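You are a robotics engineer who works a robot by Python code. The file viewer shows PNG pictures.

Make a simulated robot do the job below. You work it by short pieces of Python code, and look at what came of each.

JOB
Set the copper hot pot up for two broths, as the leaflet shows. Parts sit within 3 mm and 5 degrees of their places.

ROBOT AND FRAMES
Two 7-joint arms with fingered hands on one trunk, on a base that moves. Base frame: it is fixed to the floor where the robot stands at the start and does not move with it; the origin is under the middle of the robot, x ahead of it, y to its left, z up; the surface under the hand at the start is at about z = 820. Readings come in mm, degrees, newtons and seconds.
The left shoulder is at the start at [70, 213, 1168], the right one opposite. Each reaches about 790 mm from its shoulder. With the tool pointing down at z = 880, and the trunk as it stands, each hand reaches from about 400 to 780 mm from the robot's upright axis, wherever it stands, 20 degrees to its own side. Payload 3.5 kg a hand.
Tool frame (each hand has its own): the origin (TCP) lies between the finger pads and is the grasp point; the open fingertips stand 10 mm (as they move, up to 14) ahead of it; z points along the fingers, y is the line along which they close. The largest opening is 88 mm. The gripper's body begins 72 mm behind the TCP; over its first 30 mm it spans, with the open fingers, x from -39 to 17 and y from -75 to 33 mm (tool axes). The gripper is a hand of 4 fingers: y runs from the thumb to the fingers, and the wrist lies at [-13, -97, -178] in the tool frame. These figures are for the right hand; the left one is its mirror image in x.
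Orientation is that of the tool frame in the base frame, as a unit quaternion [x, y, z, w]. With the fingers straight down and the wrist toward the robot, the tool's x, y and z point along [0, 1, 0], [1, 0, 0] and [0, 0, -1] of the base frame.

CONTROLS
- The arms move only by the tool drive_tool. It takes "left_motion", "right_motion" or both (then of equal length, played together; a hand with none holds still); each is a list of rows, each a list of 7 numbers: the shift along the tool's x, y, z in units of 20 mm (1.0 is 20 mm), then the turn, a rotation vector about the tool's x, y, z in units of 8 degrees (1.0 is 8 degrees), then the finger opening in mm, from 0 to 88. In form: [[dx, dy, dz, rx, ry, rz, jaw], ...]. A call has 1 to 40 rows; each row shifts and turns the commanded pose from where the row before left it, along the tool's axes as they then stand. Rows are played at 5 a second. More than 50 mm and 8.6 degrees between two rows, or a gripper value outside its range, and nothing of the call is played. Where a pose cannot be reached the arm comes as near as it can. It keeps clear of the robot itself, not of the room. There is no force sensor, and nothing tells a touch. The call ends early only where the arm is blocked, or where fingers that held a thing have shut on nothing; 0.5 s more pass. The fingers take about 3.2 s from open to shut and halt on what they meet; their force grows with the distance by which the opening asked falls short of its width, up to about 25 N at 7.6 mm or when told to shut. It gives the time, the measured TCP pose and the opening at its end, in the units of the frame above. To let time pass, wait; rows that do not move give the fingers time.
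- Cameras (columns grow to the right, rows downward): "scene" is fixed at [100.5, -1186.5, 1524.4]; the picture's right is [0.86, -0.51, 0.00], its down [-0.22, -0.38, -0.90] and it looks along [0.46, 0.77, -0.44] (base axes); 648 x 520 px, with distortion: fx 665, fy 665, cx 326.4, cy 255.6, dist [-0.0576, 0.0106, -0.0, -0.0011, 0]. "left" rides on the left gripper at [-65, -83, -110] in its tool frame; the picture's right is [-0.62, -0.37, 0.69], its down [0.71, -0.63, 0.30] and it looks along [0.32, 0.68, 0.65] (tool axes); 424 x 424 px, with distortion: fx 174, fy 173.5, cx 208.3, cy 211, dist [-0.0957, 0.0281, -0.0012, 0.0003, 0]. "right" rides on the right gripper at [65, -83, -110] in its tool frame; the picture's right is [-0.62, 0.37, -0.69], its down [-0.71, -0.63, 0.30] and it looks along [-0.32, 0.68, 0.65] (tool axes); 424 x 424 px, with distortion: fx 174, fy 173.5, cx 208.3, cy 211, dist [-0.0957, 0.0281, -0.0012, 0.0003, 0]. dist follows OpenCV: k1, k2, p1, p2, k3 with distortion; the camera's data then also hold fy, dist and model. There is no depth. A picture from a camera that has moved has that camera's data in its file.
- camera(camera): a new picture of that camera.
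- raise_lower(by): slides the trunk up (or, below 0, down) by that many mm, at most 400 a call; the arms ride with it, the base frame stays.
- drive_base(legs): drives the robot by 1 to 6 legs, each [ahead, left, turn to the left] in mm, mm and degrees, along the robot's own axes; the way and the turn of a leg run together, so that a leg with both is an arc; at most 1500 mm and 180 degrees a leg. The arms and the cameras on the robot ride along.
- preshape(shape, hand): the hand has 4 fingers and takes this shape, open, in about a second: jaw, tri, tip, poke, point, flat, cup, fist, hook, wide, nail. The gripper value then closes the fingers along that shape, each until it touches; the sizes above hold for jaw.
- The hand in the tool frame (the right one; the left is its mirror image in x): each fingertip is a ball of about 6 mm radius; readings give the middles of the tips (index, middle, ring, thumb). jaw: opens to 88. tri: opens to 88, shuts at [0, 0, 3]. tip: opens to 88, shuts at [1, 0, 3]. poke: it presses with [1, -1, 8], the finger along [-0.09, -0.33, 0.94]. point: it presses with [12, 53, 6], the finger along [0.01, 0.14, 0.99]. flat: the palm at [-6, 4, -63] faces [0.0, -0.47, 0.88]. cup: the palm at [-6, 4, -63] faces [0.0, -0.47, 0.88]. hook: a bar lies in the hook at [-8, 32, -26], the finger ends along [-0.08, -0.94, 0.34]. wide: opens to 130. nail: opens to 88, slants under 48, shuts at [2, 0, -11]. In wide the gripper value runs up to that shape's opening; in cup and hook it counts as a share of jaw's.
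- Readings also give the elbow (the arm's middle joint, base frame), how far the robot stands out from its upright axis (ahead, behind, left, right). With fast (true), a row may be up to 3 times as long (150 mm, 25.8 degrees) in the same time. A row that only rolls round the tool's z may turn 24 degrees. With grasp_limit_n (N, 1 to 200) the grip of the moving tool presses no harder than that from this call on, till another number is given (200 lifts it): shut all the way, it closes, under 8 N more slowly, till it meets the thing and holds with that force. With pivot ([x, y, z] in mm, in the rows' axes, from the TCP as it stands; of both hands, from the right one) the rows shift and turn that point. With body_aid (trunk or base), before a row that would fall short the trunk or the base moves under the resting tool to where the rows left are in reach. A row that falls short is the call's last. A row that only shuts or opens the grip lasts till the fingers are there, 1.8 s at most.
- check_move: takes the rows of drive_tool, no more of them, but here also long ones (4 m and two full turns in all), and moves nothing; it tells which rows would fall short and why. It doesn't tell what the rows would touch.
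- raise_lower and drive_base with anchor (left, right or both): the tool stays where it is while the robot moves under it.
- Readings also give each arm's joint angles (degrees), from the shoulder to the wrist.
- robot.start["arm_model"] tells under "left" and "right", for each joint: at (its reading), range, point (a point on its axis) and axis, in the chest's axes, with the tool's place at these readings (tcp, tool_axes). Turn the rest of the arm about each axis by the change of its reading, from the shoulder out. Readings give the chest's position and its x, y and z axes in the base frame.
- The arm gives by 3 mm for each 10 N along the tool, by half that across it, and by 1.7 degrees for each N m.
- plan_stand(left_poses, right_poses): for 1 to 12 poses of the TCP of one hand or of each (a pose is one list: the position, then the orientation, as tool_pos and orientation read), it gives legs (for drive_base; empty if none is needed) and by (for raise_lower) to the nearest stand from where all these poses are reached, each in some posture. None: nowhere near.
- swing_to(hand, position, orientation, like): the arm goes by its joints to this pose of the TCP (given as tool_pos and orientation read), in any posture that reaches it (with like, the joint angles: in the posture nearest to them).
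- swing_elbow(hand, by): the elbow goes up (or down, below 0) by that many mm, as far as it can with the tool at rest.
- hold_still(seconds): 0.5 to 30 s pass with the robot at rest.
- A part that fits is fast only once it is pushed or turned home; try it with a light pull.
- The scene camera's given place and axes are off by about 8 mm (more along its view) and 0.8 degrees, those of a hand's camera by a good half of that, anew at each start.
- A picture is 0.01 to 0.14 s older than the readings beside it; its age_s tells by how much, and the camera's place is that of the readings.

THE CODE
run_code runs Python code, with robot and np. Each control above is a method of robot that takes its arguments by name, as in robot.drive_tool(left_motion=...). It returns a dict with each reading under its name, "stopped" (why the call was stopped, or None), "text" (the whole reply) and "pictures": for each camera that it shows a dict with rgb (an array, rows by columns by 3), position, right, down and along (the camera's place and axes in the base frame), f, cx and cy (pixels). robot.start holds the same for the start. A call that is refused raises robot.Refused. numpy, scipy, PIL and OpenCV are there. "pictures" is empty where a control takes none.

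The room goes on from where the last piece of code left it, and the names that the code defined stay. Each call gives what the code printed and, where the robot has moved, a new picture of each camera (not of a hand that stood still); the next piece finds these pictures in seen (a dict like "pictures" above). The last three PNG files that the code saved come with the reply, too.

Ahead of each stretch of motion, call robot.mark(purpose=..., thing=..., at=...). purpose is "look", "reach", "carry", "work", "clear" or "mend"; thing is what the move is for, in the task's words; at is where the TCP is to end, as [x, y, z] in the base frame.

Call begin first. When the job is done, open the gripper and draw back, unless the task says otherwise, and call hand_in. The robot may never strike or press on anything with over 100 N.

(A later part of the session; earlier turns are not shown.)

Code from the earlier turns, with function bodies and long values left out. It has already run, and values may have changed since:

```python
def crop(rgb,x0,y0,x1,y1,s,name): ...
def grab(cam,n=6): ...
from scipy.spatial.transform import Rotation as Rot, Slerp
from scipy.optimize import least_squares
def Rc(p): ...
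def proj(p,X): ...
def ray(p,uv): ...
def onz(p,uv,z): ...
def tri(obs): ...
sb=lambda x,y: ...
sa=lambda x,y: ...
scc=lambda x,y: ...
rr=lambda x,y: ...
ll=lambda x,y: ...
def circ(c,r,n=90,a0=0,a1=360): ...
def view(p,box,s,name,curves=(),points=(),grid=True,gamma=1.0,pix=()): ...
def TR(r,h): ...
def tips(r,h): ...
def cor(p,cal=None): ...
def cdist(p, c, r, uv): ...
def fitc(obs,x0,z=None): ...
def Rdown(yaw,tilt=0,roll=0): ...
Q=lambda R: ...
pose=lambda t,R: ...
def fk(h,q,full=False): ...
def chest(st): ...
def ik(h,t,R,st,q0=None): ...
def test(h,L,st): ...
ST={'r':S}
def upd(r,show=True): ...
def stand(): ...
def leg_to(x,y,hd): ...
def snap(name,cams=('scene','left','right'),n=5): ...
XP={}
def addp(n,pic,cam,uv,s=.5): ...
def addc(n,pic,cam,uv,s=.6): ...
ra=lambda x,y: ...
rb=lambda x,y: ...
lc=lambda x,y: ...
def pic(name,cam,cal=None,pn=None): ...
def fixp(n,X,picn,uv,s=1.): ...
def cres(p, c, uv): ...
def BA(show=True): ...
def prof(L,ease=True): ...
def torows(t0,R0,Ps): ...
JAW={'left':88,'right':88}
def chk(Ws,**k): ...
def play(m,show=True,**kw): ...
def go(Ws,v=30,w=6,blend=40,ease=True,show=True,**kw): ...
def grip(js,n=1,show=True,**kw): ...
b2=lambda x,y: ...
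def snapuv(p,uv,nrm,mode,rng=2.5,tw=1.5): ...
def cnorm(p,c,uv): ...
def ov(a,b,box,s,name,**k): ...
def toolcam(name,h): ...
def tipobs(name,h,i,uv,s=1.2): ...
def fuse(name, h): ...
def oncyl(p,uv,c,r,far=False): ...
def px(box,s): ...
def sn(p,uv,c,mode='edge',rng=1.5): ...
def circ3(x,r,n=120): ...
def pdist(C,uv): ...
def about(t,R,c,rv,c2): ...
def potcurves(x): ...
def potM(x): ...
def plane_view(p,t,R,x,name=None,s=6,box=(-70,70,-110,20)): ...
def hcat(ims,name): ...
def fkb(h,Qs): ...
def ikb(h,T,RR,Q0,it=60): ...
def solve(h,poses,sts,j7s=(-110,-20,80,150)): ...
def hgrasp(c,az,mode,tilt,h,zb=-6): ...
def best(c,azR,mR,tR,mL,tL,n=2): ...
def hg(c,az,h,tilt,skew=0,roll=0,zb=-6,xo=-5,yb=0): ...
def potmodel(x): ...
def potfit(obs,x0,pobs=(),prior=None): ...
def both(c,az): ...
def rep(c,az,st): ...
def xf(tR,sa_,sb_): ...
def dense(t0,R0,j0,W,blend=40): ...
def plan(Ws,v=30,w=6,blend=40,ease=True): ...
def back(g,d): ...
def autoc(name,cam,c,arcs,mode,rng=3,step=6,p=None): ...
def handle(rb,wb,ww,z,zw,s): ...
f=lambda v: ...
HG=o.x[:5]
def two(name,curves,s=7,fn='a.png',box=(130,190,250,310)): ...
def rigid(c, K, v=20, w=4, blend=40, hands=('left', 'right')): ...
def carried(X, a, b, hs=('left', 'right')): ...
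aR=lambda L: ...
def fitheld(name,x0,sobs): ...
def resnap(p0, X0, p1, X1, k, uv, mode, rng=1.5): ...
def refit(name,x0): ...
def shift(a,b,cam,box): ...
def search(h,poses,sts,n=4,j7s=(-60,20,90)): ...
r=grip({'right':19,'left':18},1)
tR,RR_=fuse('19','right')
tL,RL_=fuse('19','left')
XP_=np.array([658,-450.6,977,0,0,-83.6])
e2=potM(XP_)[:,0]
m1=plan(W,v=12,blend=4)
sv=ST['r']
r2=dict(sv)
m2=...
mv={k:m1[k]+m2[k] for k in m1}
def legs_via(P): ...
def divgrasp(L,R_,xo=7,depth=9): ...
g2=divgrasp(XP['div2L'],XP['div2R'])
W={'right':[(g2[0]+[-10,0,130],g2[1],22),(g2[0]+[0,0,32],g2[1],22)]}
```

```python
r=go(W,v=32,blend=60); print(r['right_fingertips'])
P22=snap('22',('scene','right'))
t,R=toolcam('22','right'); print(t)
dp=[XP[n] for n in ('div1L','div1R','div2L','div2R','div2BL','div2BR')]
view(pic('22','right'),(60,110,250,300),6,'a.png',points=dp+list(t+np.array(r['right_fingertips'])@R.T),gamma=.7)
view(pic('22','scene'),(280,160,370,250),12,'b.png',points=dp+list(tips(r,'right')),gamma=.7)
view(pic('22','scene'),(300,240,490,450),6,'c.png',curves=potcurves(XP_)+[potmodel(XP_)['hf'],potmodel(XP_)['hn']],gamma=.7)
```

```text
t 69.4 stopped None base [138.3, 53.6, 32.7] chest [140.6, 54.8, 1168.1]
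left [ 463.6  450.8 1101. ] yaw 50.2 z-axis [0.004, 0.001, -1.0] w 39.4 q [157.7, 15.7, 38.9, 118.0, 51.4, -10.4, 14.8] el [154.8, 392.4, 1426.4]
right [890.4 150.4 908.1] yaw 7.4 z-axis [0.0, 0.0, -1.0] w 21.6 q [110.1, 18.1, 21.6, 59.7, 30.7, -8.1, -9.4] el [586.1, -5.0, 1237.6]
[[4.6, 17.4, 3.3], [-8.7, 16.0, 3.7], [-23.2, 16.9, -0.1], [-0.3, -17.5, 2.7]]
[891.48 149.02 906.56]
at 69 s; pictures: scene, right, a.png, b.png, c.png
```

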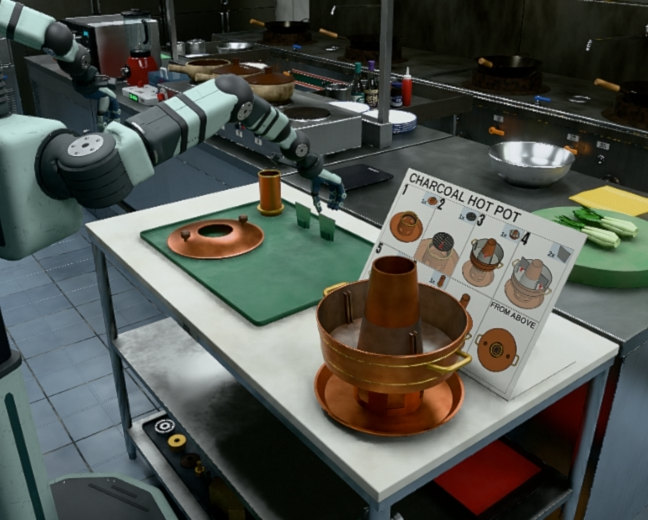

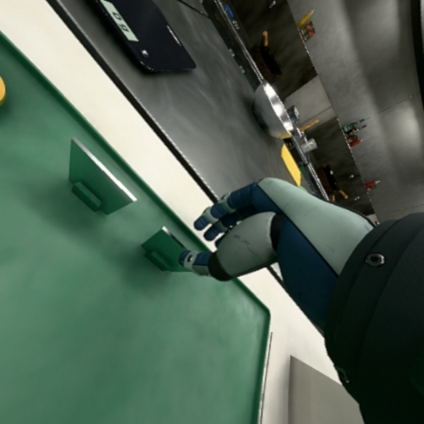

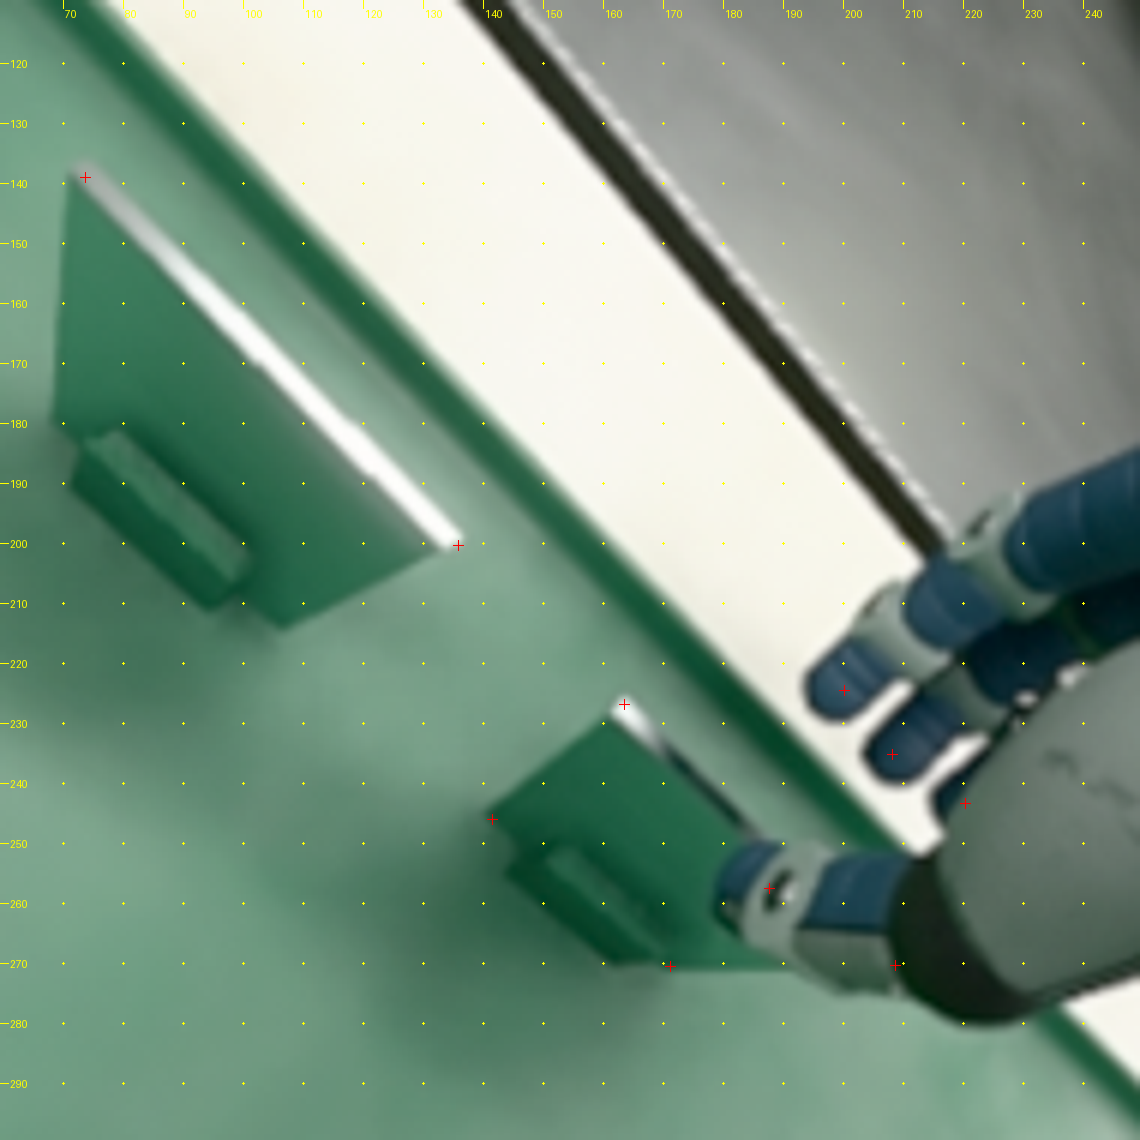

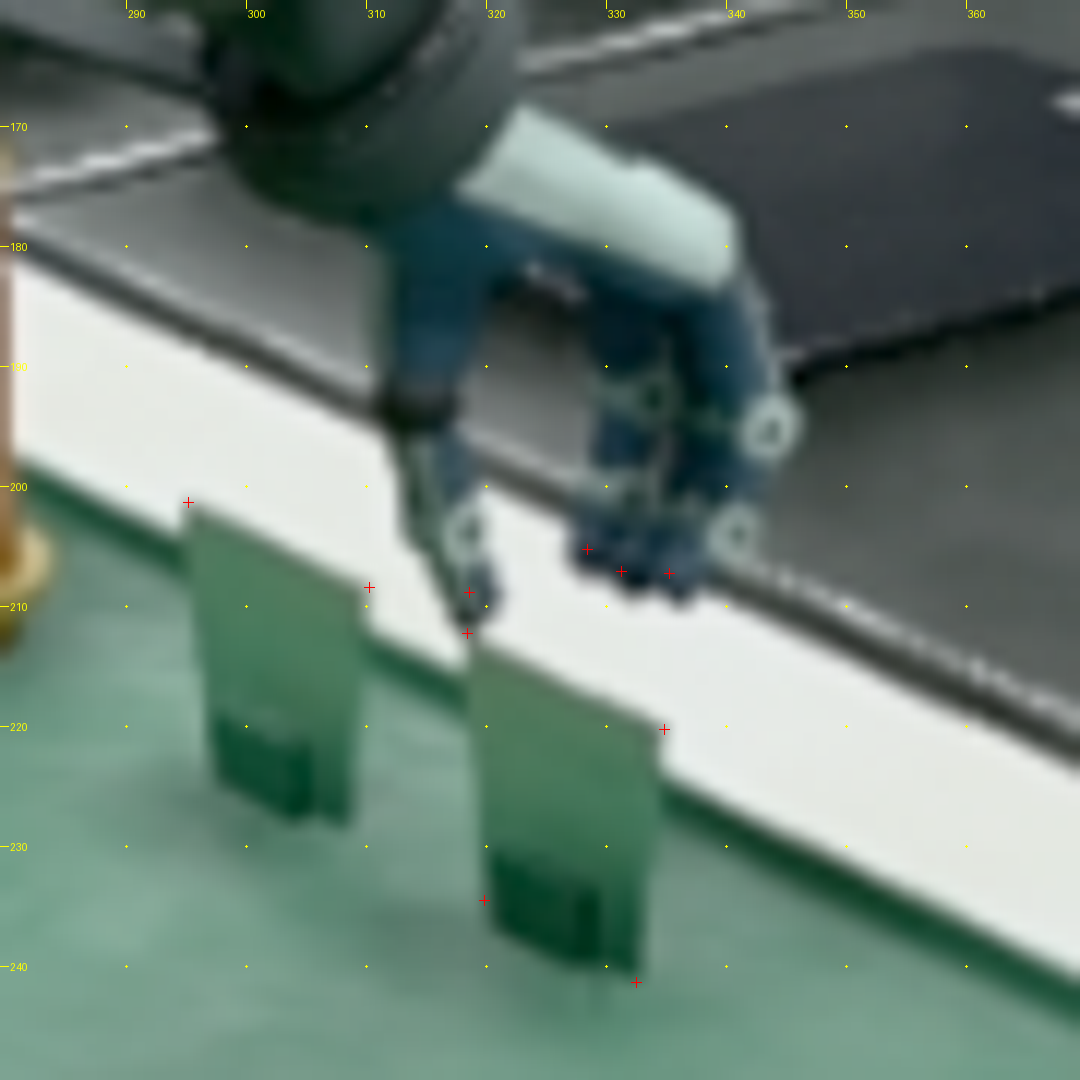

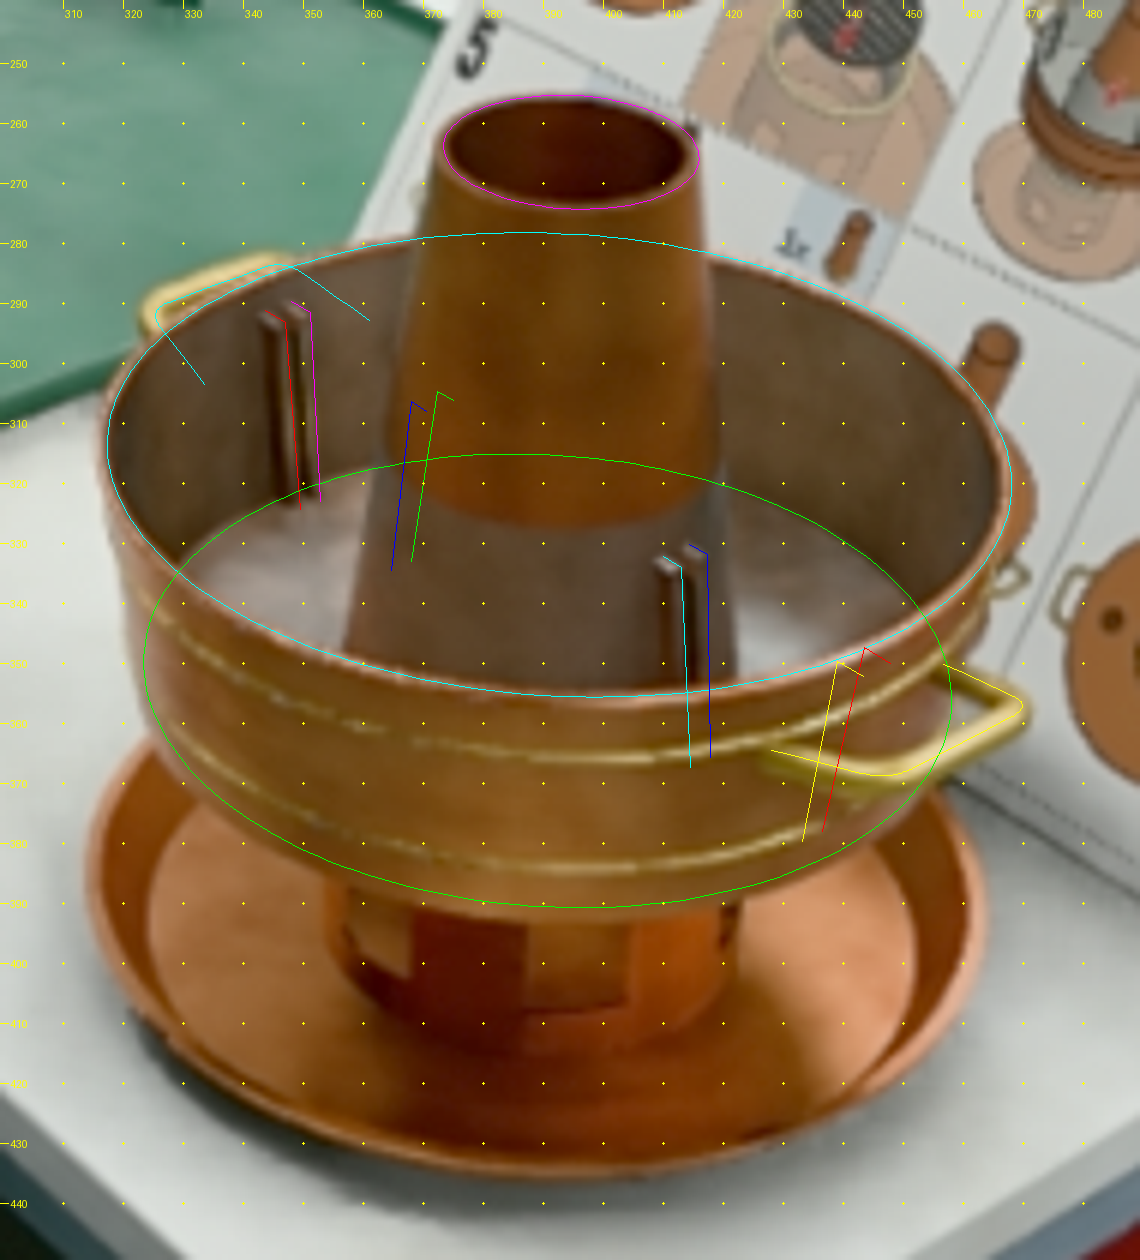

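```python
r=upd(robot.preshape(shape='tri',hand='right')); JAW['right']=88; print(r['right_fingertips'])
P23=snap('23',('scene','right'))
t,R=toolcam('23','right'); print(t)
view(pic('23','right'),(120,160,300,330),6,'a.png',points=dp+list(t+np.array(r['right_fingertips'])@R.T),gamma=.7)
view(pic('23','scene'),(280,160,370,250),12,'b.png',points=dp+list(tips(r,'right')),gamma=.7)
```

```text
t 70.3 stopped None base [138.3, 53.6, 32.7] chest [140.5, 54.7, 1168.1]
left [ 463.6  450.8 1100.9] yaw 50.2 z-axis [0.004, 0.001, -1.0] w 39.4 q [157.6, 15.7, 38.8, 117.9, 51.4, -10.4, 14.8] el [154.8, 392.4, 1426.4]
right [890.  150.1 907.9] yaw 7.4 z-axis [0.0, 0.0, -1.0] w 86.0 q [110.1, 18.1, 21.6, 59.8, 30.8, -8.1, -9.4] el [586.1, -5.0, 1237.6]
[[7.7, 48.2, 2.5], [-7.3, 49.1, 3.5], [-21.8, -6.4, -45.0], [0.3, -49.3, 1.8]]
[891.08 148.72 906.43]
at 70 s; pictures: scene, right, a.png, b.png
```

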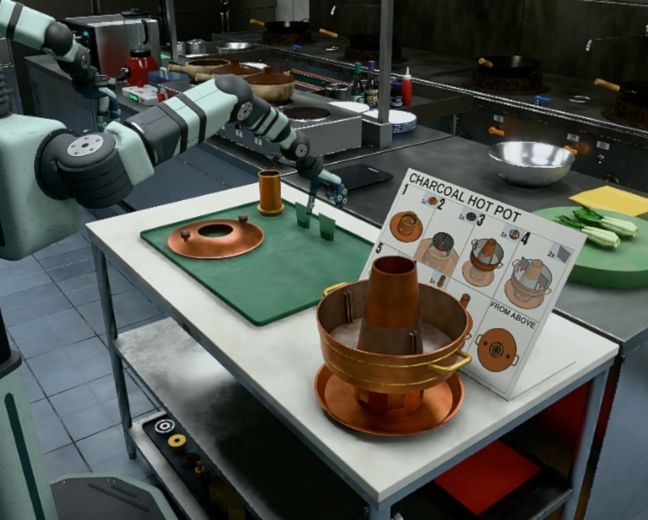

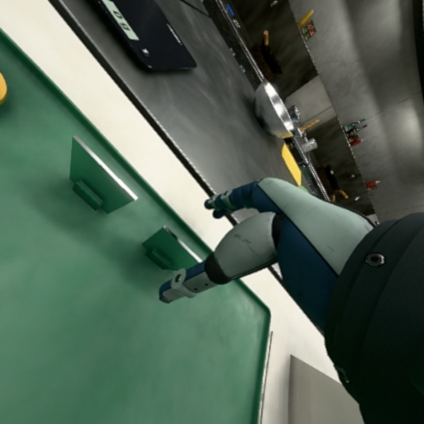

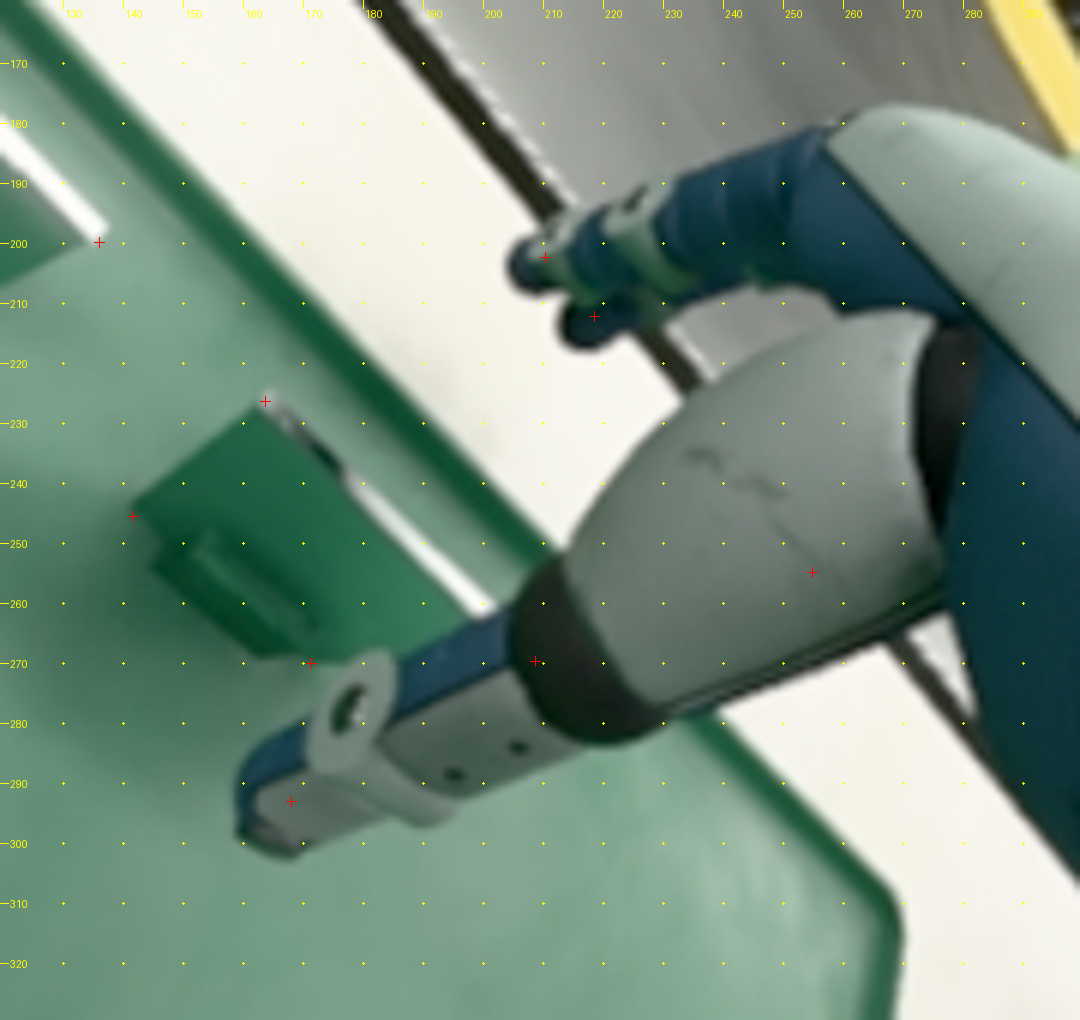

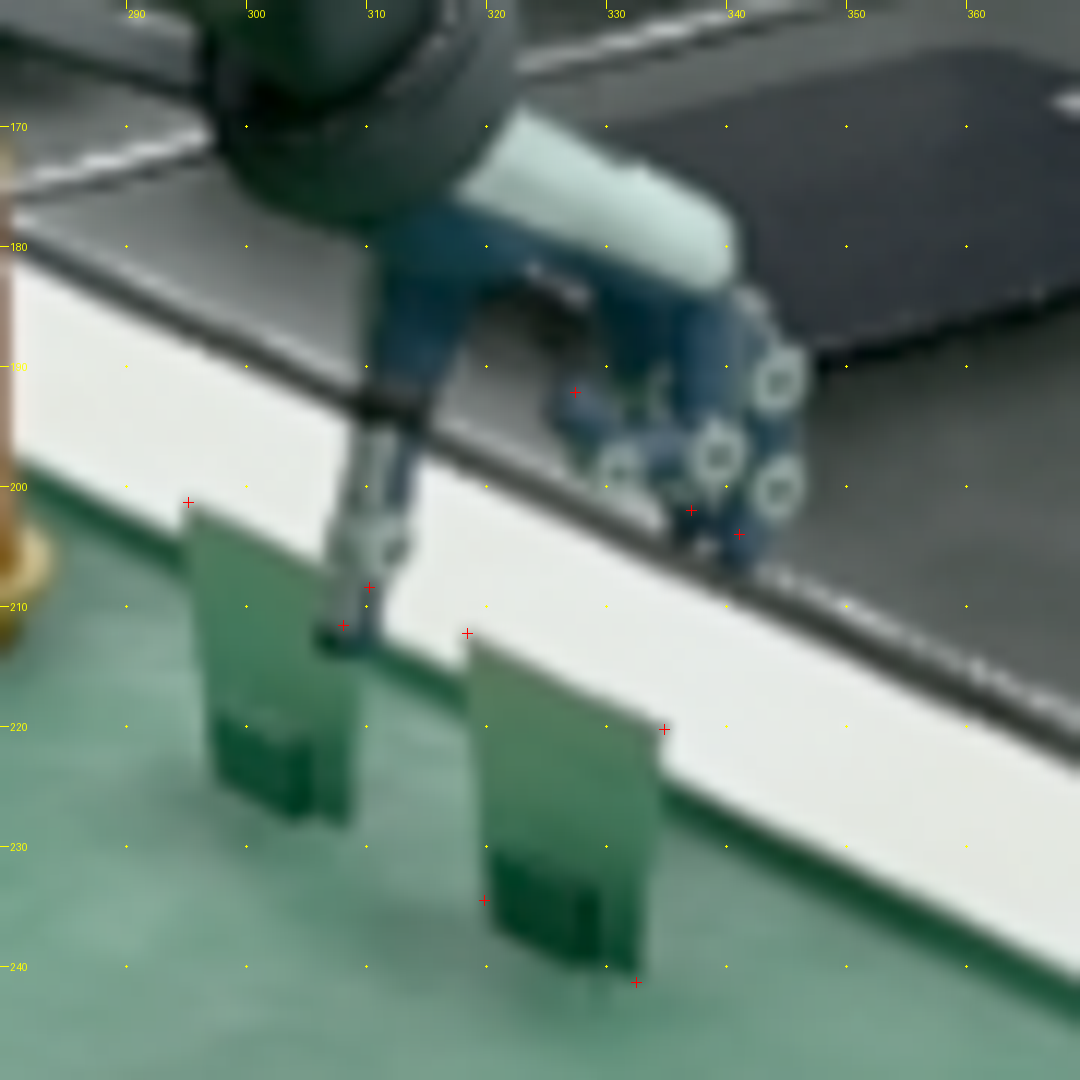

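```python
fuse('23','right'); g2=divgrasp(XP['div2L'],XP['div2R'],3,7.5)
r=go({'right':[(g2[0]+[.3,0,0],g2[1],14)]},v=4); print(r['right_fingertips'])
r=grip({'right':0},2,grasp_limit_n=10); print(r['right_fingertips'])
P24=snap('24',('scene','right'))
def divM(x): return Rot.from_euler('z',x[5],degrees=True).as_matrix()@Rot.from_rotvec(np.radians([x[3],x[4],0])).as_matrix()
DV=dict(wt=33.1,wb=24.9,h=59.,th=1.5)
def divpts(x):
    # x: top centre, roll (in plane), lean, yaw; front face corners TL, BL, BR, TR and back TL, TR
    d=DV; P=np.array([[-d['th'],d['wt'],0],[-d['th'],d['wb'],-d['h']],[-d['th'],-d['wb'],-d['h']],[-d['th'],-d['wt'],0],[d['th'],d['wt'],0],[d['th'],d['wb'],-d['h']],[d['th'],-d['wb'],-d['h']],[d['th'],-d['wt'],0]])
    return P@divM(x).T+np.array(x[:3])
def seg(a,b,n=12): return np.linspace(a,b,n)
def divcurve(x): P=divpts(x); return np.concatenate([seg(P[a],P[b]) for a,b in ((0,1),(1,2),(2,3),(3,0),(0,4),(4,7),(7,3))])
D2=np.r_[(XP['div2L']+XP['div2R'])/2,0,0,7.3]
t,R=toolcam('24','right'); print(t)
view(pic('24','right'),(130,190,250,310),9,'a.png',curves=[divcurve(D2)],points=list(t+np.array(r['right_fingertips'])@R.T),gamma=.7)
view(pic('24','scene'),(290,180,360,250),14,'b.png',curves=[divcurve(D2)],gamma=.7)
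```

```text
t 72.8 stopped None base [138.3, 53.6, 32.7] chest [140.5, 54.7, 1168.1]
left [ 463.6  450.8 1101. ] yaw 50.2 z-axis [0.004, 0.001, -1.0] w 39.4 q [157.6, 15.7, 38.8, 118.0, 51.4, -10.4, 14.8] el [154.8, 392.4, 1426.4]
right [895.1 144.1 875. ] yaw 7.4 z-axis [-0.001, -0.002, -1.0] w 16.5 q [105.6, 18.3, 21.3, 57.3, 28.4, -6.6, -9.1] el [591.9, -2.4, 1222.0]
[[6.2, 11.1, 2.6], [-8.0, 13.0, 2.3], [-20.6, -5.6, -47.0], [1.0, -11.0, 1.7]]
t 74.7 stopped None base [138.3, 53.6, 32.7] chest [140.7, 54.7, 1168.1]
left [ 462.3  449.8 1100.3] yaw 50.2 z-axis [0.004, 0.001, -1.0] w 39.4 q [157.7, 15.7, 38.8, 118.0, 51.4, -10.4, 14.8] el [154.8, 392.4, 1426.4]
right [895.4 144.1 875.2] yaw 7.4 z-axis [0.0, 0.0, -1.0] w 0.0 q [105.6, 18.3, 21.3, 57.3, 28.4, -6.6, -9.1] el [591.9, -2.4, 1222.0]
[[7.8, 4.2, 4.3], [-7.2, 5.5, 3.2], [-21.0, -6.5, -52.1], [0.6, -7.1, 1.7]]
[893.91 144.43 875.69]
at 75 s; pictures: scene, right, a.png, b.png
```

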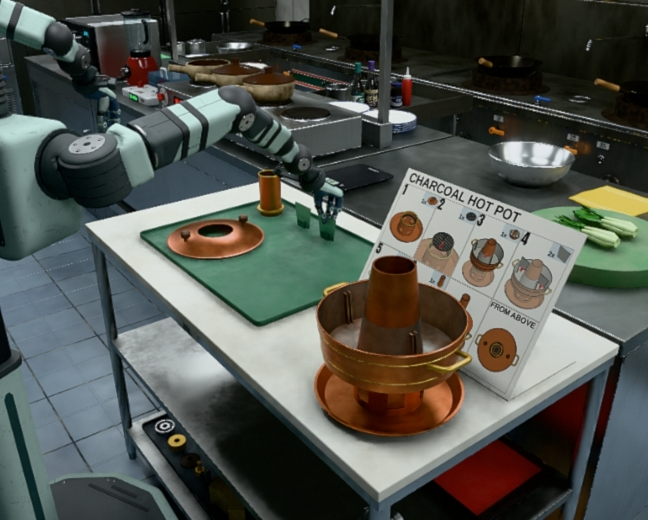

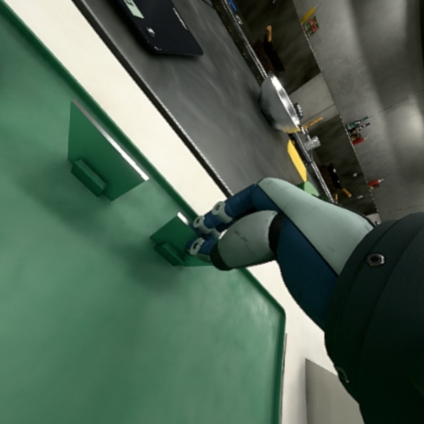

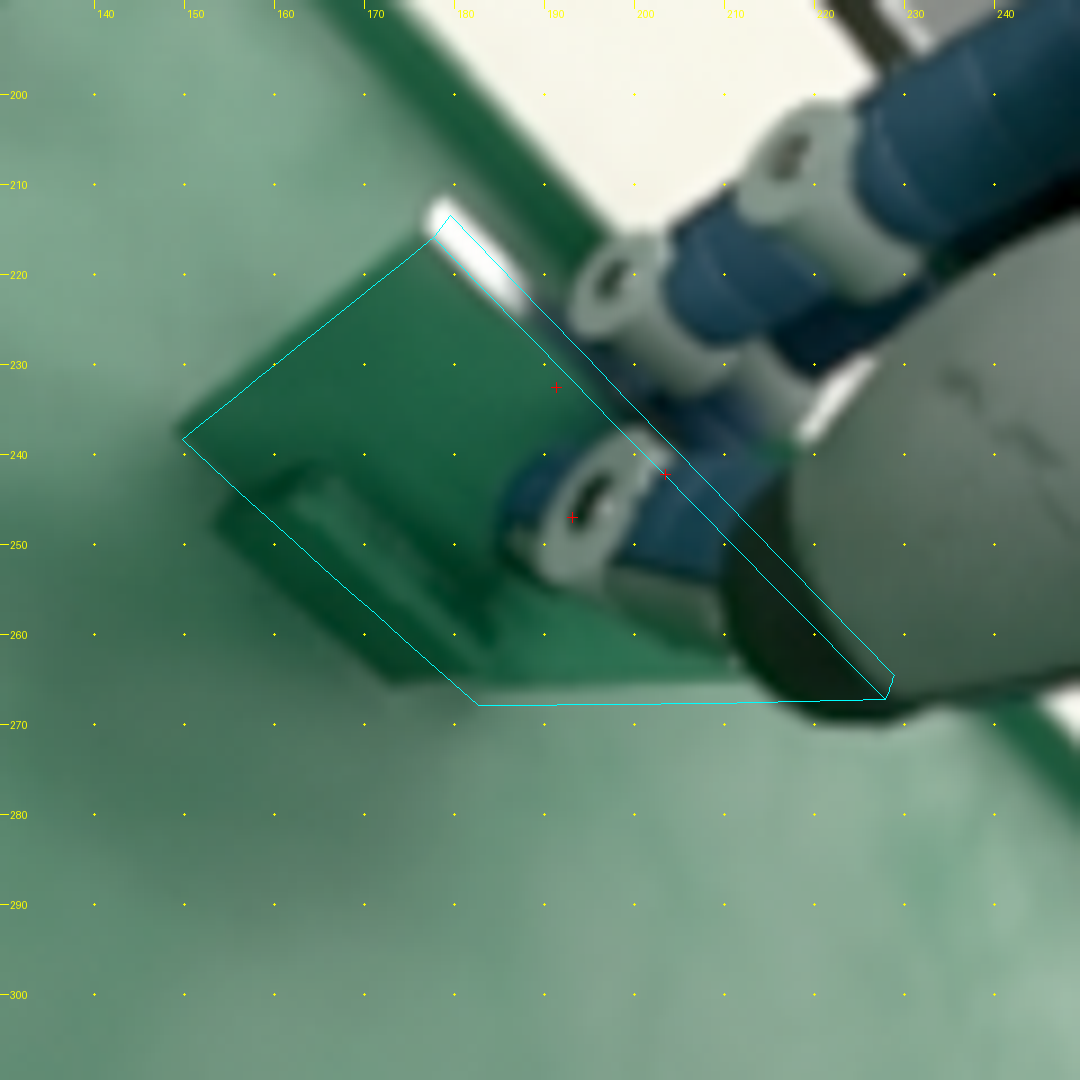

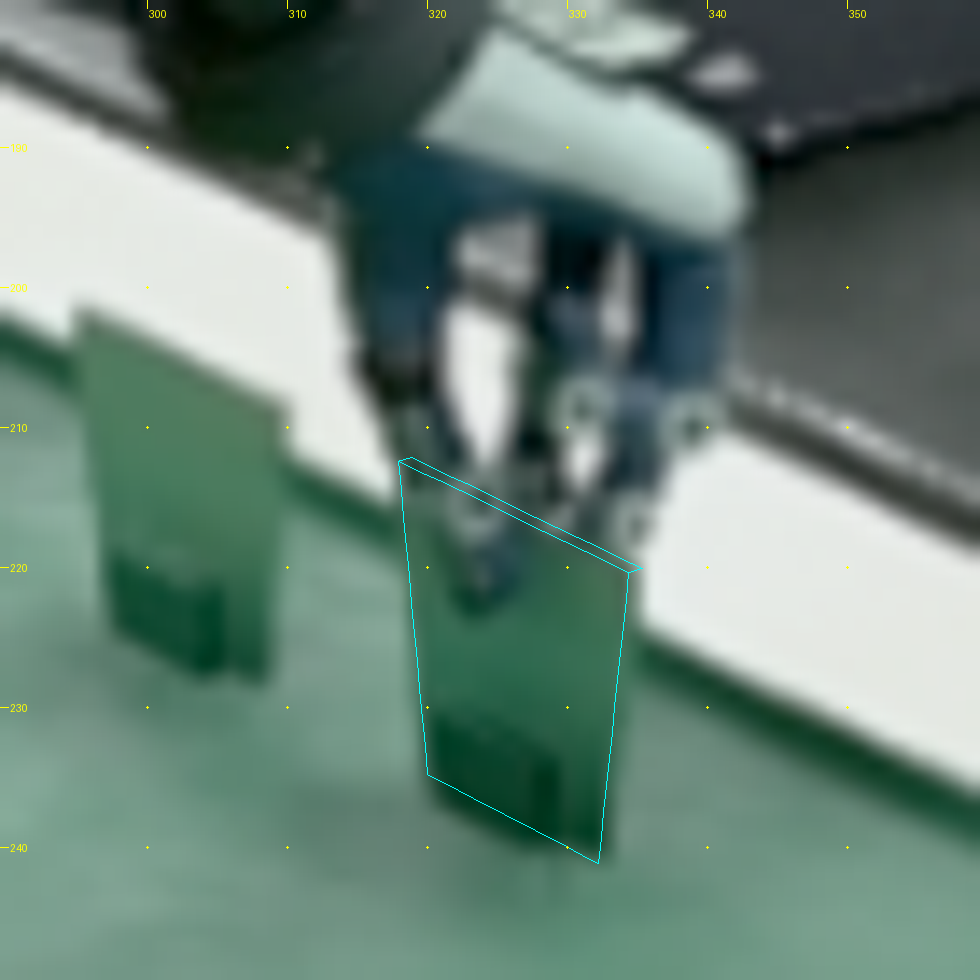

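```python
t,R=fuse('24','right')
XP_=np.array([657.5,-450.3,977,0,0,-83.6]); e2=potM(XP_)[:,0]
GLc=XP_[:3]-81.3*e2; GRc=XP_[:3]+81.3*e2; print(GLc,GRc)
robot.mark(purpose='carry',thing='first divider',at=[float(GLc[0]),float(GLc[1]+3),960.])
r=go({'right':[(t+[0,0,70],R,0),([800,20,1030],Rdown(7),0),([690,-230,1055],Rdown(6.4),0)]},v=28,blend=40); print(r['right_fingertips'])
P25=snap('25',('scene','right'))
def carry1(X,a,b,h='right'):
    ta,Ra=toolcam(a,h); tb,Rb=toolcam(b,h); M=Rb@Ra.T; Mx=M@divM(X); yaw=np.degrees(np.arctan2(Mx[1,0]-Mx[0,1],Mx[0,0]+Mx[1,1]))
    rv=np.degrees(Rot.from_matrix(Rot.from_euler('z',-yaw,degrees=True).as_matrix()@Mx).as_rotvec()); return np.r_[tb+M@(X[:3]-ta),rv[:2],yaw]
D=carry1(D2,'24','25'); print(D)
def dview(name,D,extra=(),fa='a.png',fb='b.png',box=(130,190,250,310),s=9,draw=True):
    cv=([divcurve(D)] if draw else [])+list(extra)
    view(pic(name,'right'),box,s,fa,curves=cv,gamma=.7)
    u,v=proj(pic(name,'scene'),D[:3])[0].round(-1); view(pic(name,'scene'),(u-40,v-20,u+40,v+70),12,fb,curves=cv,gamma=.7); print('scene box',u-40,v-20)
dview('25',D)
```

```text
[ 648.44 -369.51  977.  ] [ 666.56 -531.09  977.  ]
t 80.7 stopped None base [138.3, 53.6, 32.7] chest [139.8, 53.0, 1168.4]
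left [ 462.4  449.4 1100.4] yaw 50.2 z-axis [0.004, 0.001, -1.0] w 39.4 q [157.4, 15.6, 38.8, 117.6, 51.3, -10.4, 14.6] el [157.4, 391.4, 1426.5]
right [ 688.3 -228.9 1053.8] yaw 6.3 z-axis [-0.011, -0.001, -1.0] w 0.0 q [154.4, 11.8, -79.7, 121.2, -49.0, -6.1, -25.3] el [466.5, -90.9, 1421.8]
[[7.8, 4.2, 4.3], [-7.2, 5.5, 3.2], [-20.9, -2.9, -54.4], [0.2, -6.0, 1.5]]
[ 685.71 -230.79 1062.82   -0.03    0.69    6.48]
scene box 290.0 190.0
at 81 s; pictures: scene, right, a.png, b.png
```

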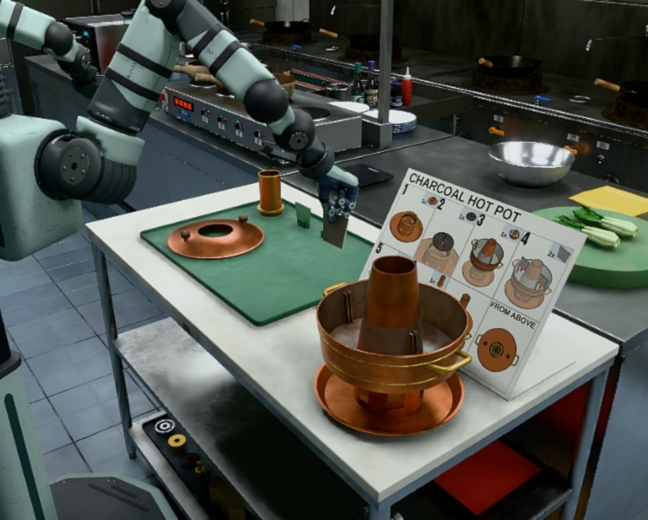

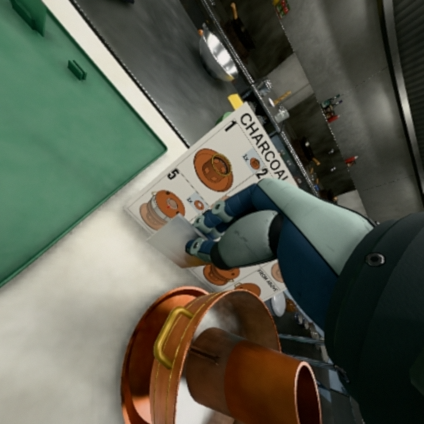

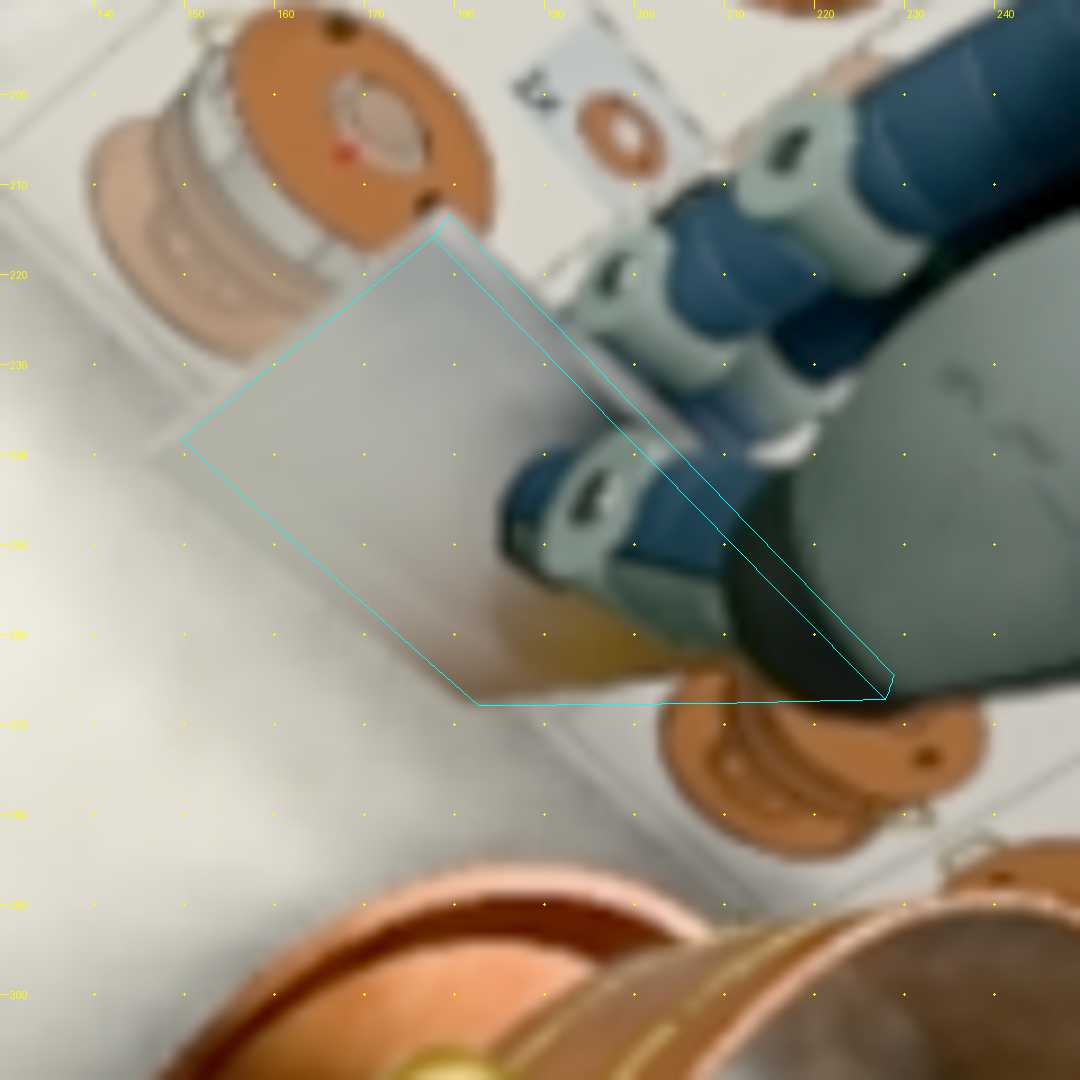

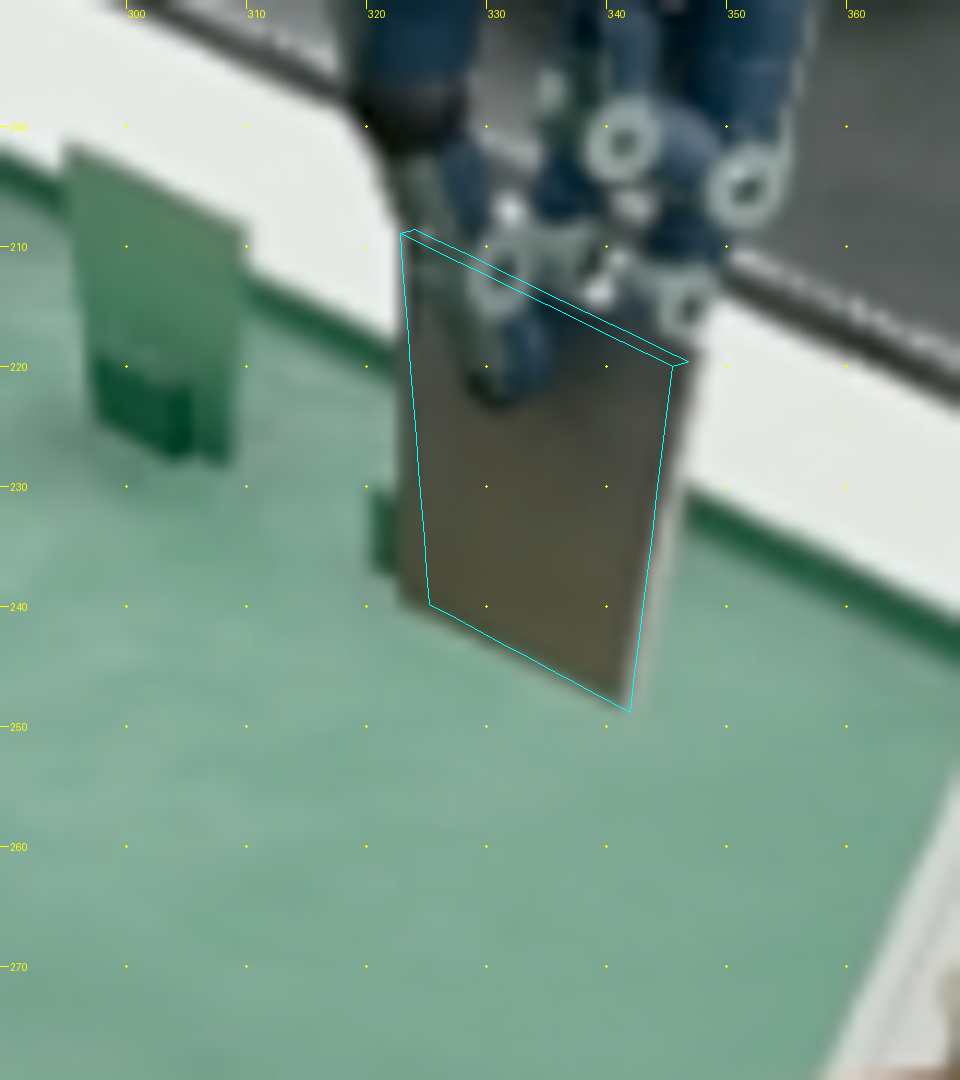

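```python
EDG=dict(L=(0,1),B=(1,2),R=(2,3),T=(0,3),Tb=(4,7),Rb=(6,7),Lb=(4,5))
def divfit(x0,eobs,cobs,prior=(3,3,3,4,8,8),soff=True):
    def f(v):
        P=divpts(v[:6]); r=[]
        off=lambda p:(v[6:8] if p['cam']=='scene' else 0)
        for p,k,uv in eobs: a,b=EDG[k]; r.append(pdist(proj(p,seg(P[a],P[b]))+off(p),np.array(uv,float))/.4)
        for p,i,uv in cobs: r.append((proj(p,P[i])[0]+off(p)-uv)/.6)
        return np.concatenate(r+[(v[:6]-x0)/np.array(prior),v[6:8]/(.6 if soff else .2)])
    o=least_squares(f,np.r_[x0,0,0],loss='soft_l1',f_scale=1.5); sd=np.sqrt(np.diag(np.linalg.inv(o.jac.T@o.jac))); print('div',o.x,'sd',sd,'rms %.2f'%np.sqrt(np.mean(o.fun**2))); return o.x[:6]
def esn(p,uv,rng=1.):
    uv=np.array(uv,float); t=uv[-1]-uv[0]; t/=np.linalg.norm(t); return snapuv(p,uv,np.tile([t[1],-t[0]],(len(uv),1)),'edge',rng)[0]
pr,ps=pic('25','right'),pic('25','scene')
D25=divfit(D,[(pr,'L',esn(pr,[(157,229),(162,225),(171,217.5),(175,214.5)])),(pr,'Tb',esn(pr,[(181,214),(183.5,217)])),(pr,'R',esn(pr,[(186,267),(192,266.3),(200,265)])),(pr,'B',esn(pr,[(150,243.5),(160,251.5),(174,263),(178,266)])),
 (ps,'L',esn(ps,[(322.3,212),(322.3,216),(322.4,225),(322.5,228)])),(ps,'B',esn(ps,[(325,240.6),(332,244.3),(339,247.8)])),(ps,'R',esn(ps,[(342,245),(343,239),(344,234)]))],
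 [(pr,1,(146,240.2)),(pr,2,(180.3,268)),(pr,4,(178.6,212))])
def divto(D,t,R,Dt):
    M=divM(Dt)@divM(D).T; return np.array(Dt[:3])+M@(t-D[:3]),M@R
t,R=fuse('25','right')
DT=np.r_[GLc[:2],967.3,0,0,6.4]; th,Rh=divto(D25,t,R,DT); print(th,Rh[:,2])
W={'right':[(th+[0,0,95],Rh,0),(th+[0,0,68],Rh,0)]}
chk({'right':W['right']+[(th,Rh,0)]},v=20,blend=15)
```

```text
div [ 687.7  -228.25 1063.26    0.79    6.39   10.62    0.58    0.22] sd [0.72 0.28 0.89 0.41 0.51 0.47 0.36 0.45] rms 0.65
[ 649.48 -369.9   958.37] [ 0.1  -0.   -0.99]
14 rows; every row is in reach
right fingertips at the last pose, as now bent (base frame): [[655.0, -363.0, 956.0], [656.0, -378.0, 958.0], [642.0, -392.0, 1014.0], [645.0, -371.0, 957.0]]
at 81 s; pictures: scene
```

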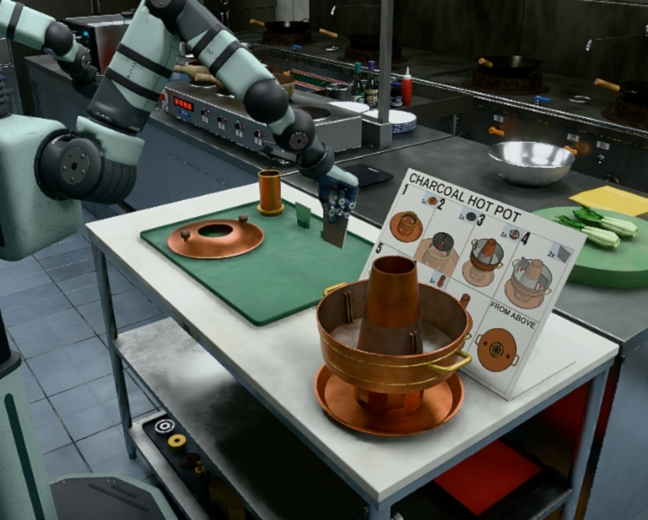

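```python
r=go({'right':[(th+[0,3,95],Rh,0),(th+[0,1,68],Rh,0)]},v=20,blend=15); print(r['right_fingertips'])
P26=snap('26',('scene','right'))
D=carry1(D25,'25','26'); print(D)
dview('26',D,potcurves(XP_),box=(110,180,250,320),s=8)
view(pic('26','right'),(60,150,340,424),4,'c.png',gamma=.7)
```

```text
t 83.1 stopped None base [138.3, 53.6, 32.7] chest [139.9, 54.0, 1168.3]
left [ 462.5  449.6 1100.3] yaw 50.2 z-axis [0.004, 0.001, -1.0] w 39.4 q [157.3, 15.7, 38.6, 117.6, 51.2, -10.2, 14.5] el [157.9, 396.9, 1425.1]
right [ 649.9 -369.9 1027.5] yaw 2.3 z-axis [0.105, -0.006, -0.994] w 0.0 q [157.3, 35.2, -101.1, 108.7, -65.7, -1.8, -37.6] el [484.2, -202.7, 1375.7]
[[7.8, 4.2, 4.3], [-7.2, 5.5, 3.2], [-20.9, -2.9, -54.4], [0.2, -6.0, 1.5]]
[ 649.15 -369.88 1035.89   -0.23   -0.16    6.47]
scene box 320.0 240.0
at 83 s; pictures: scene, right, a.png, b.png, c.png
```

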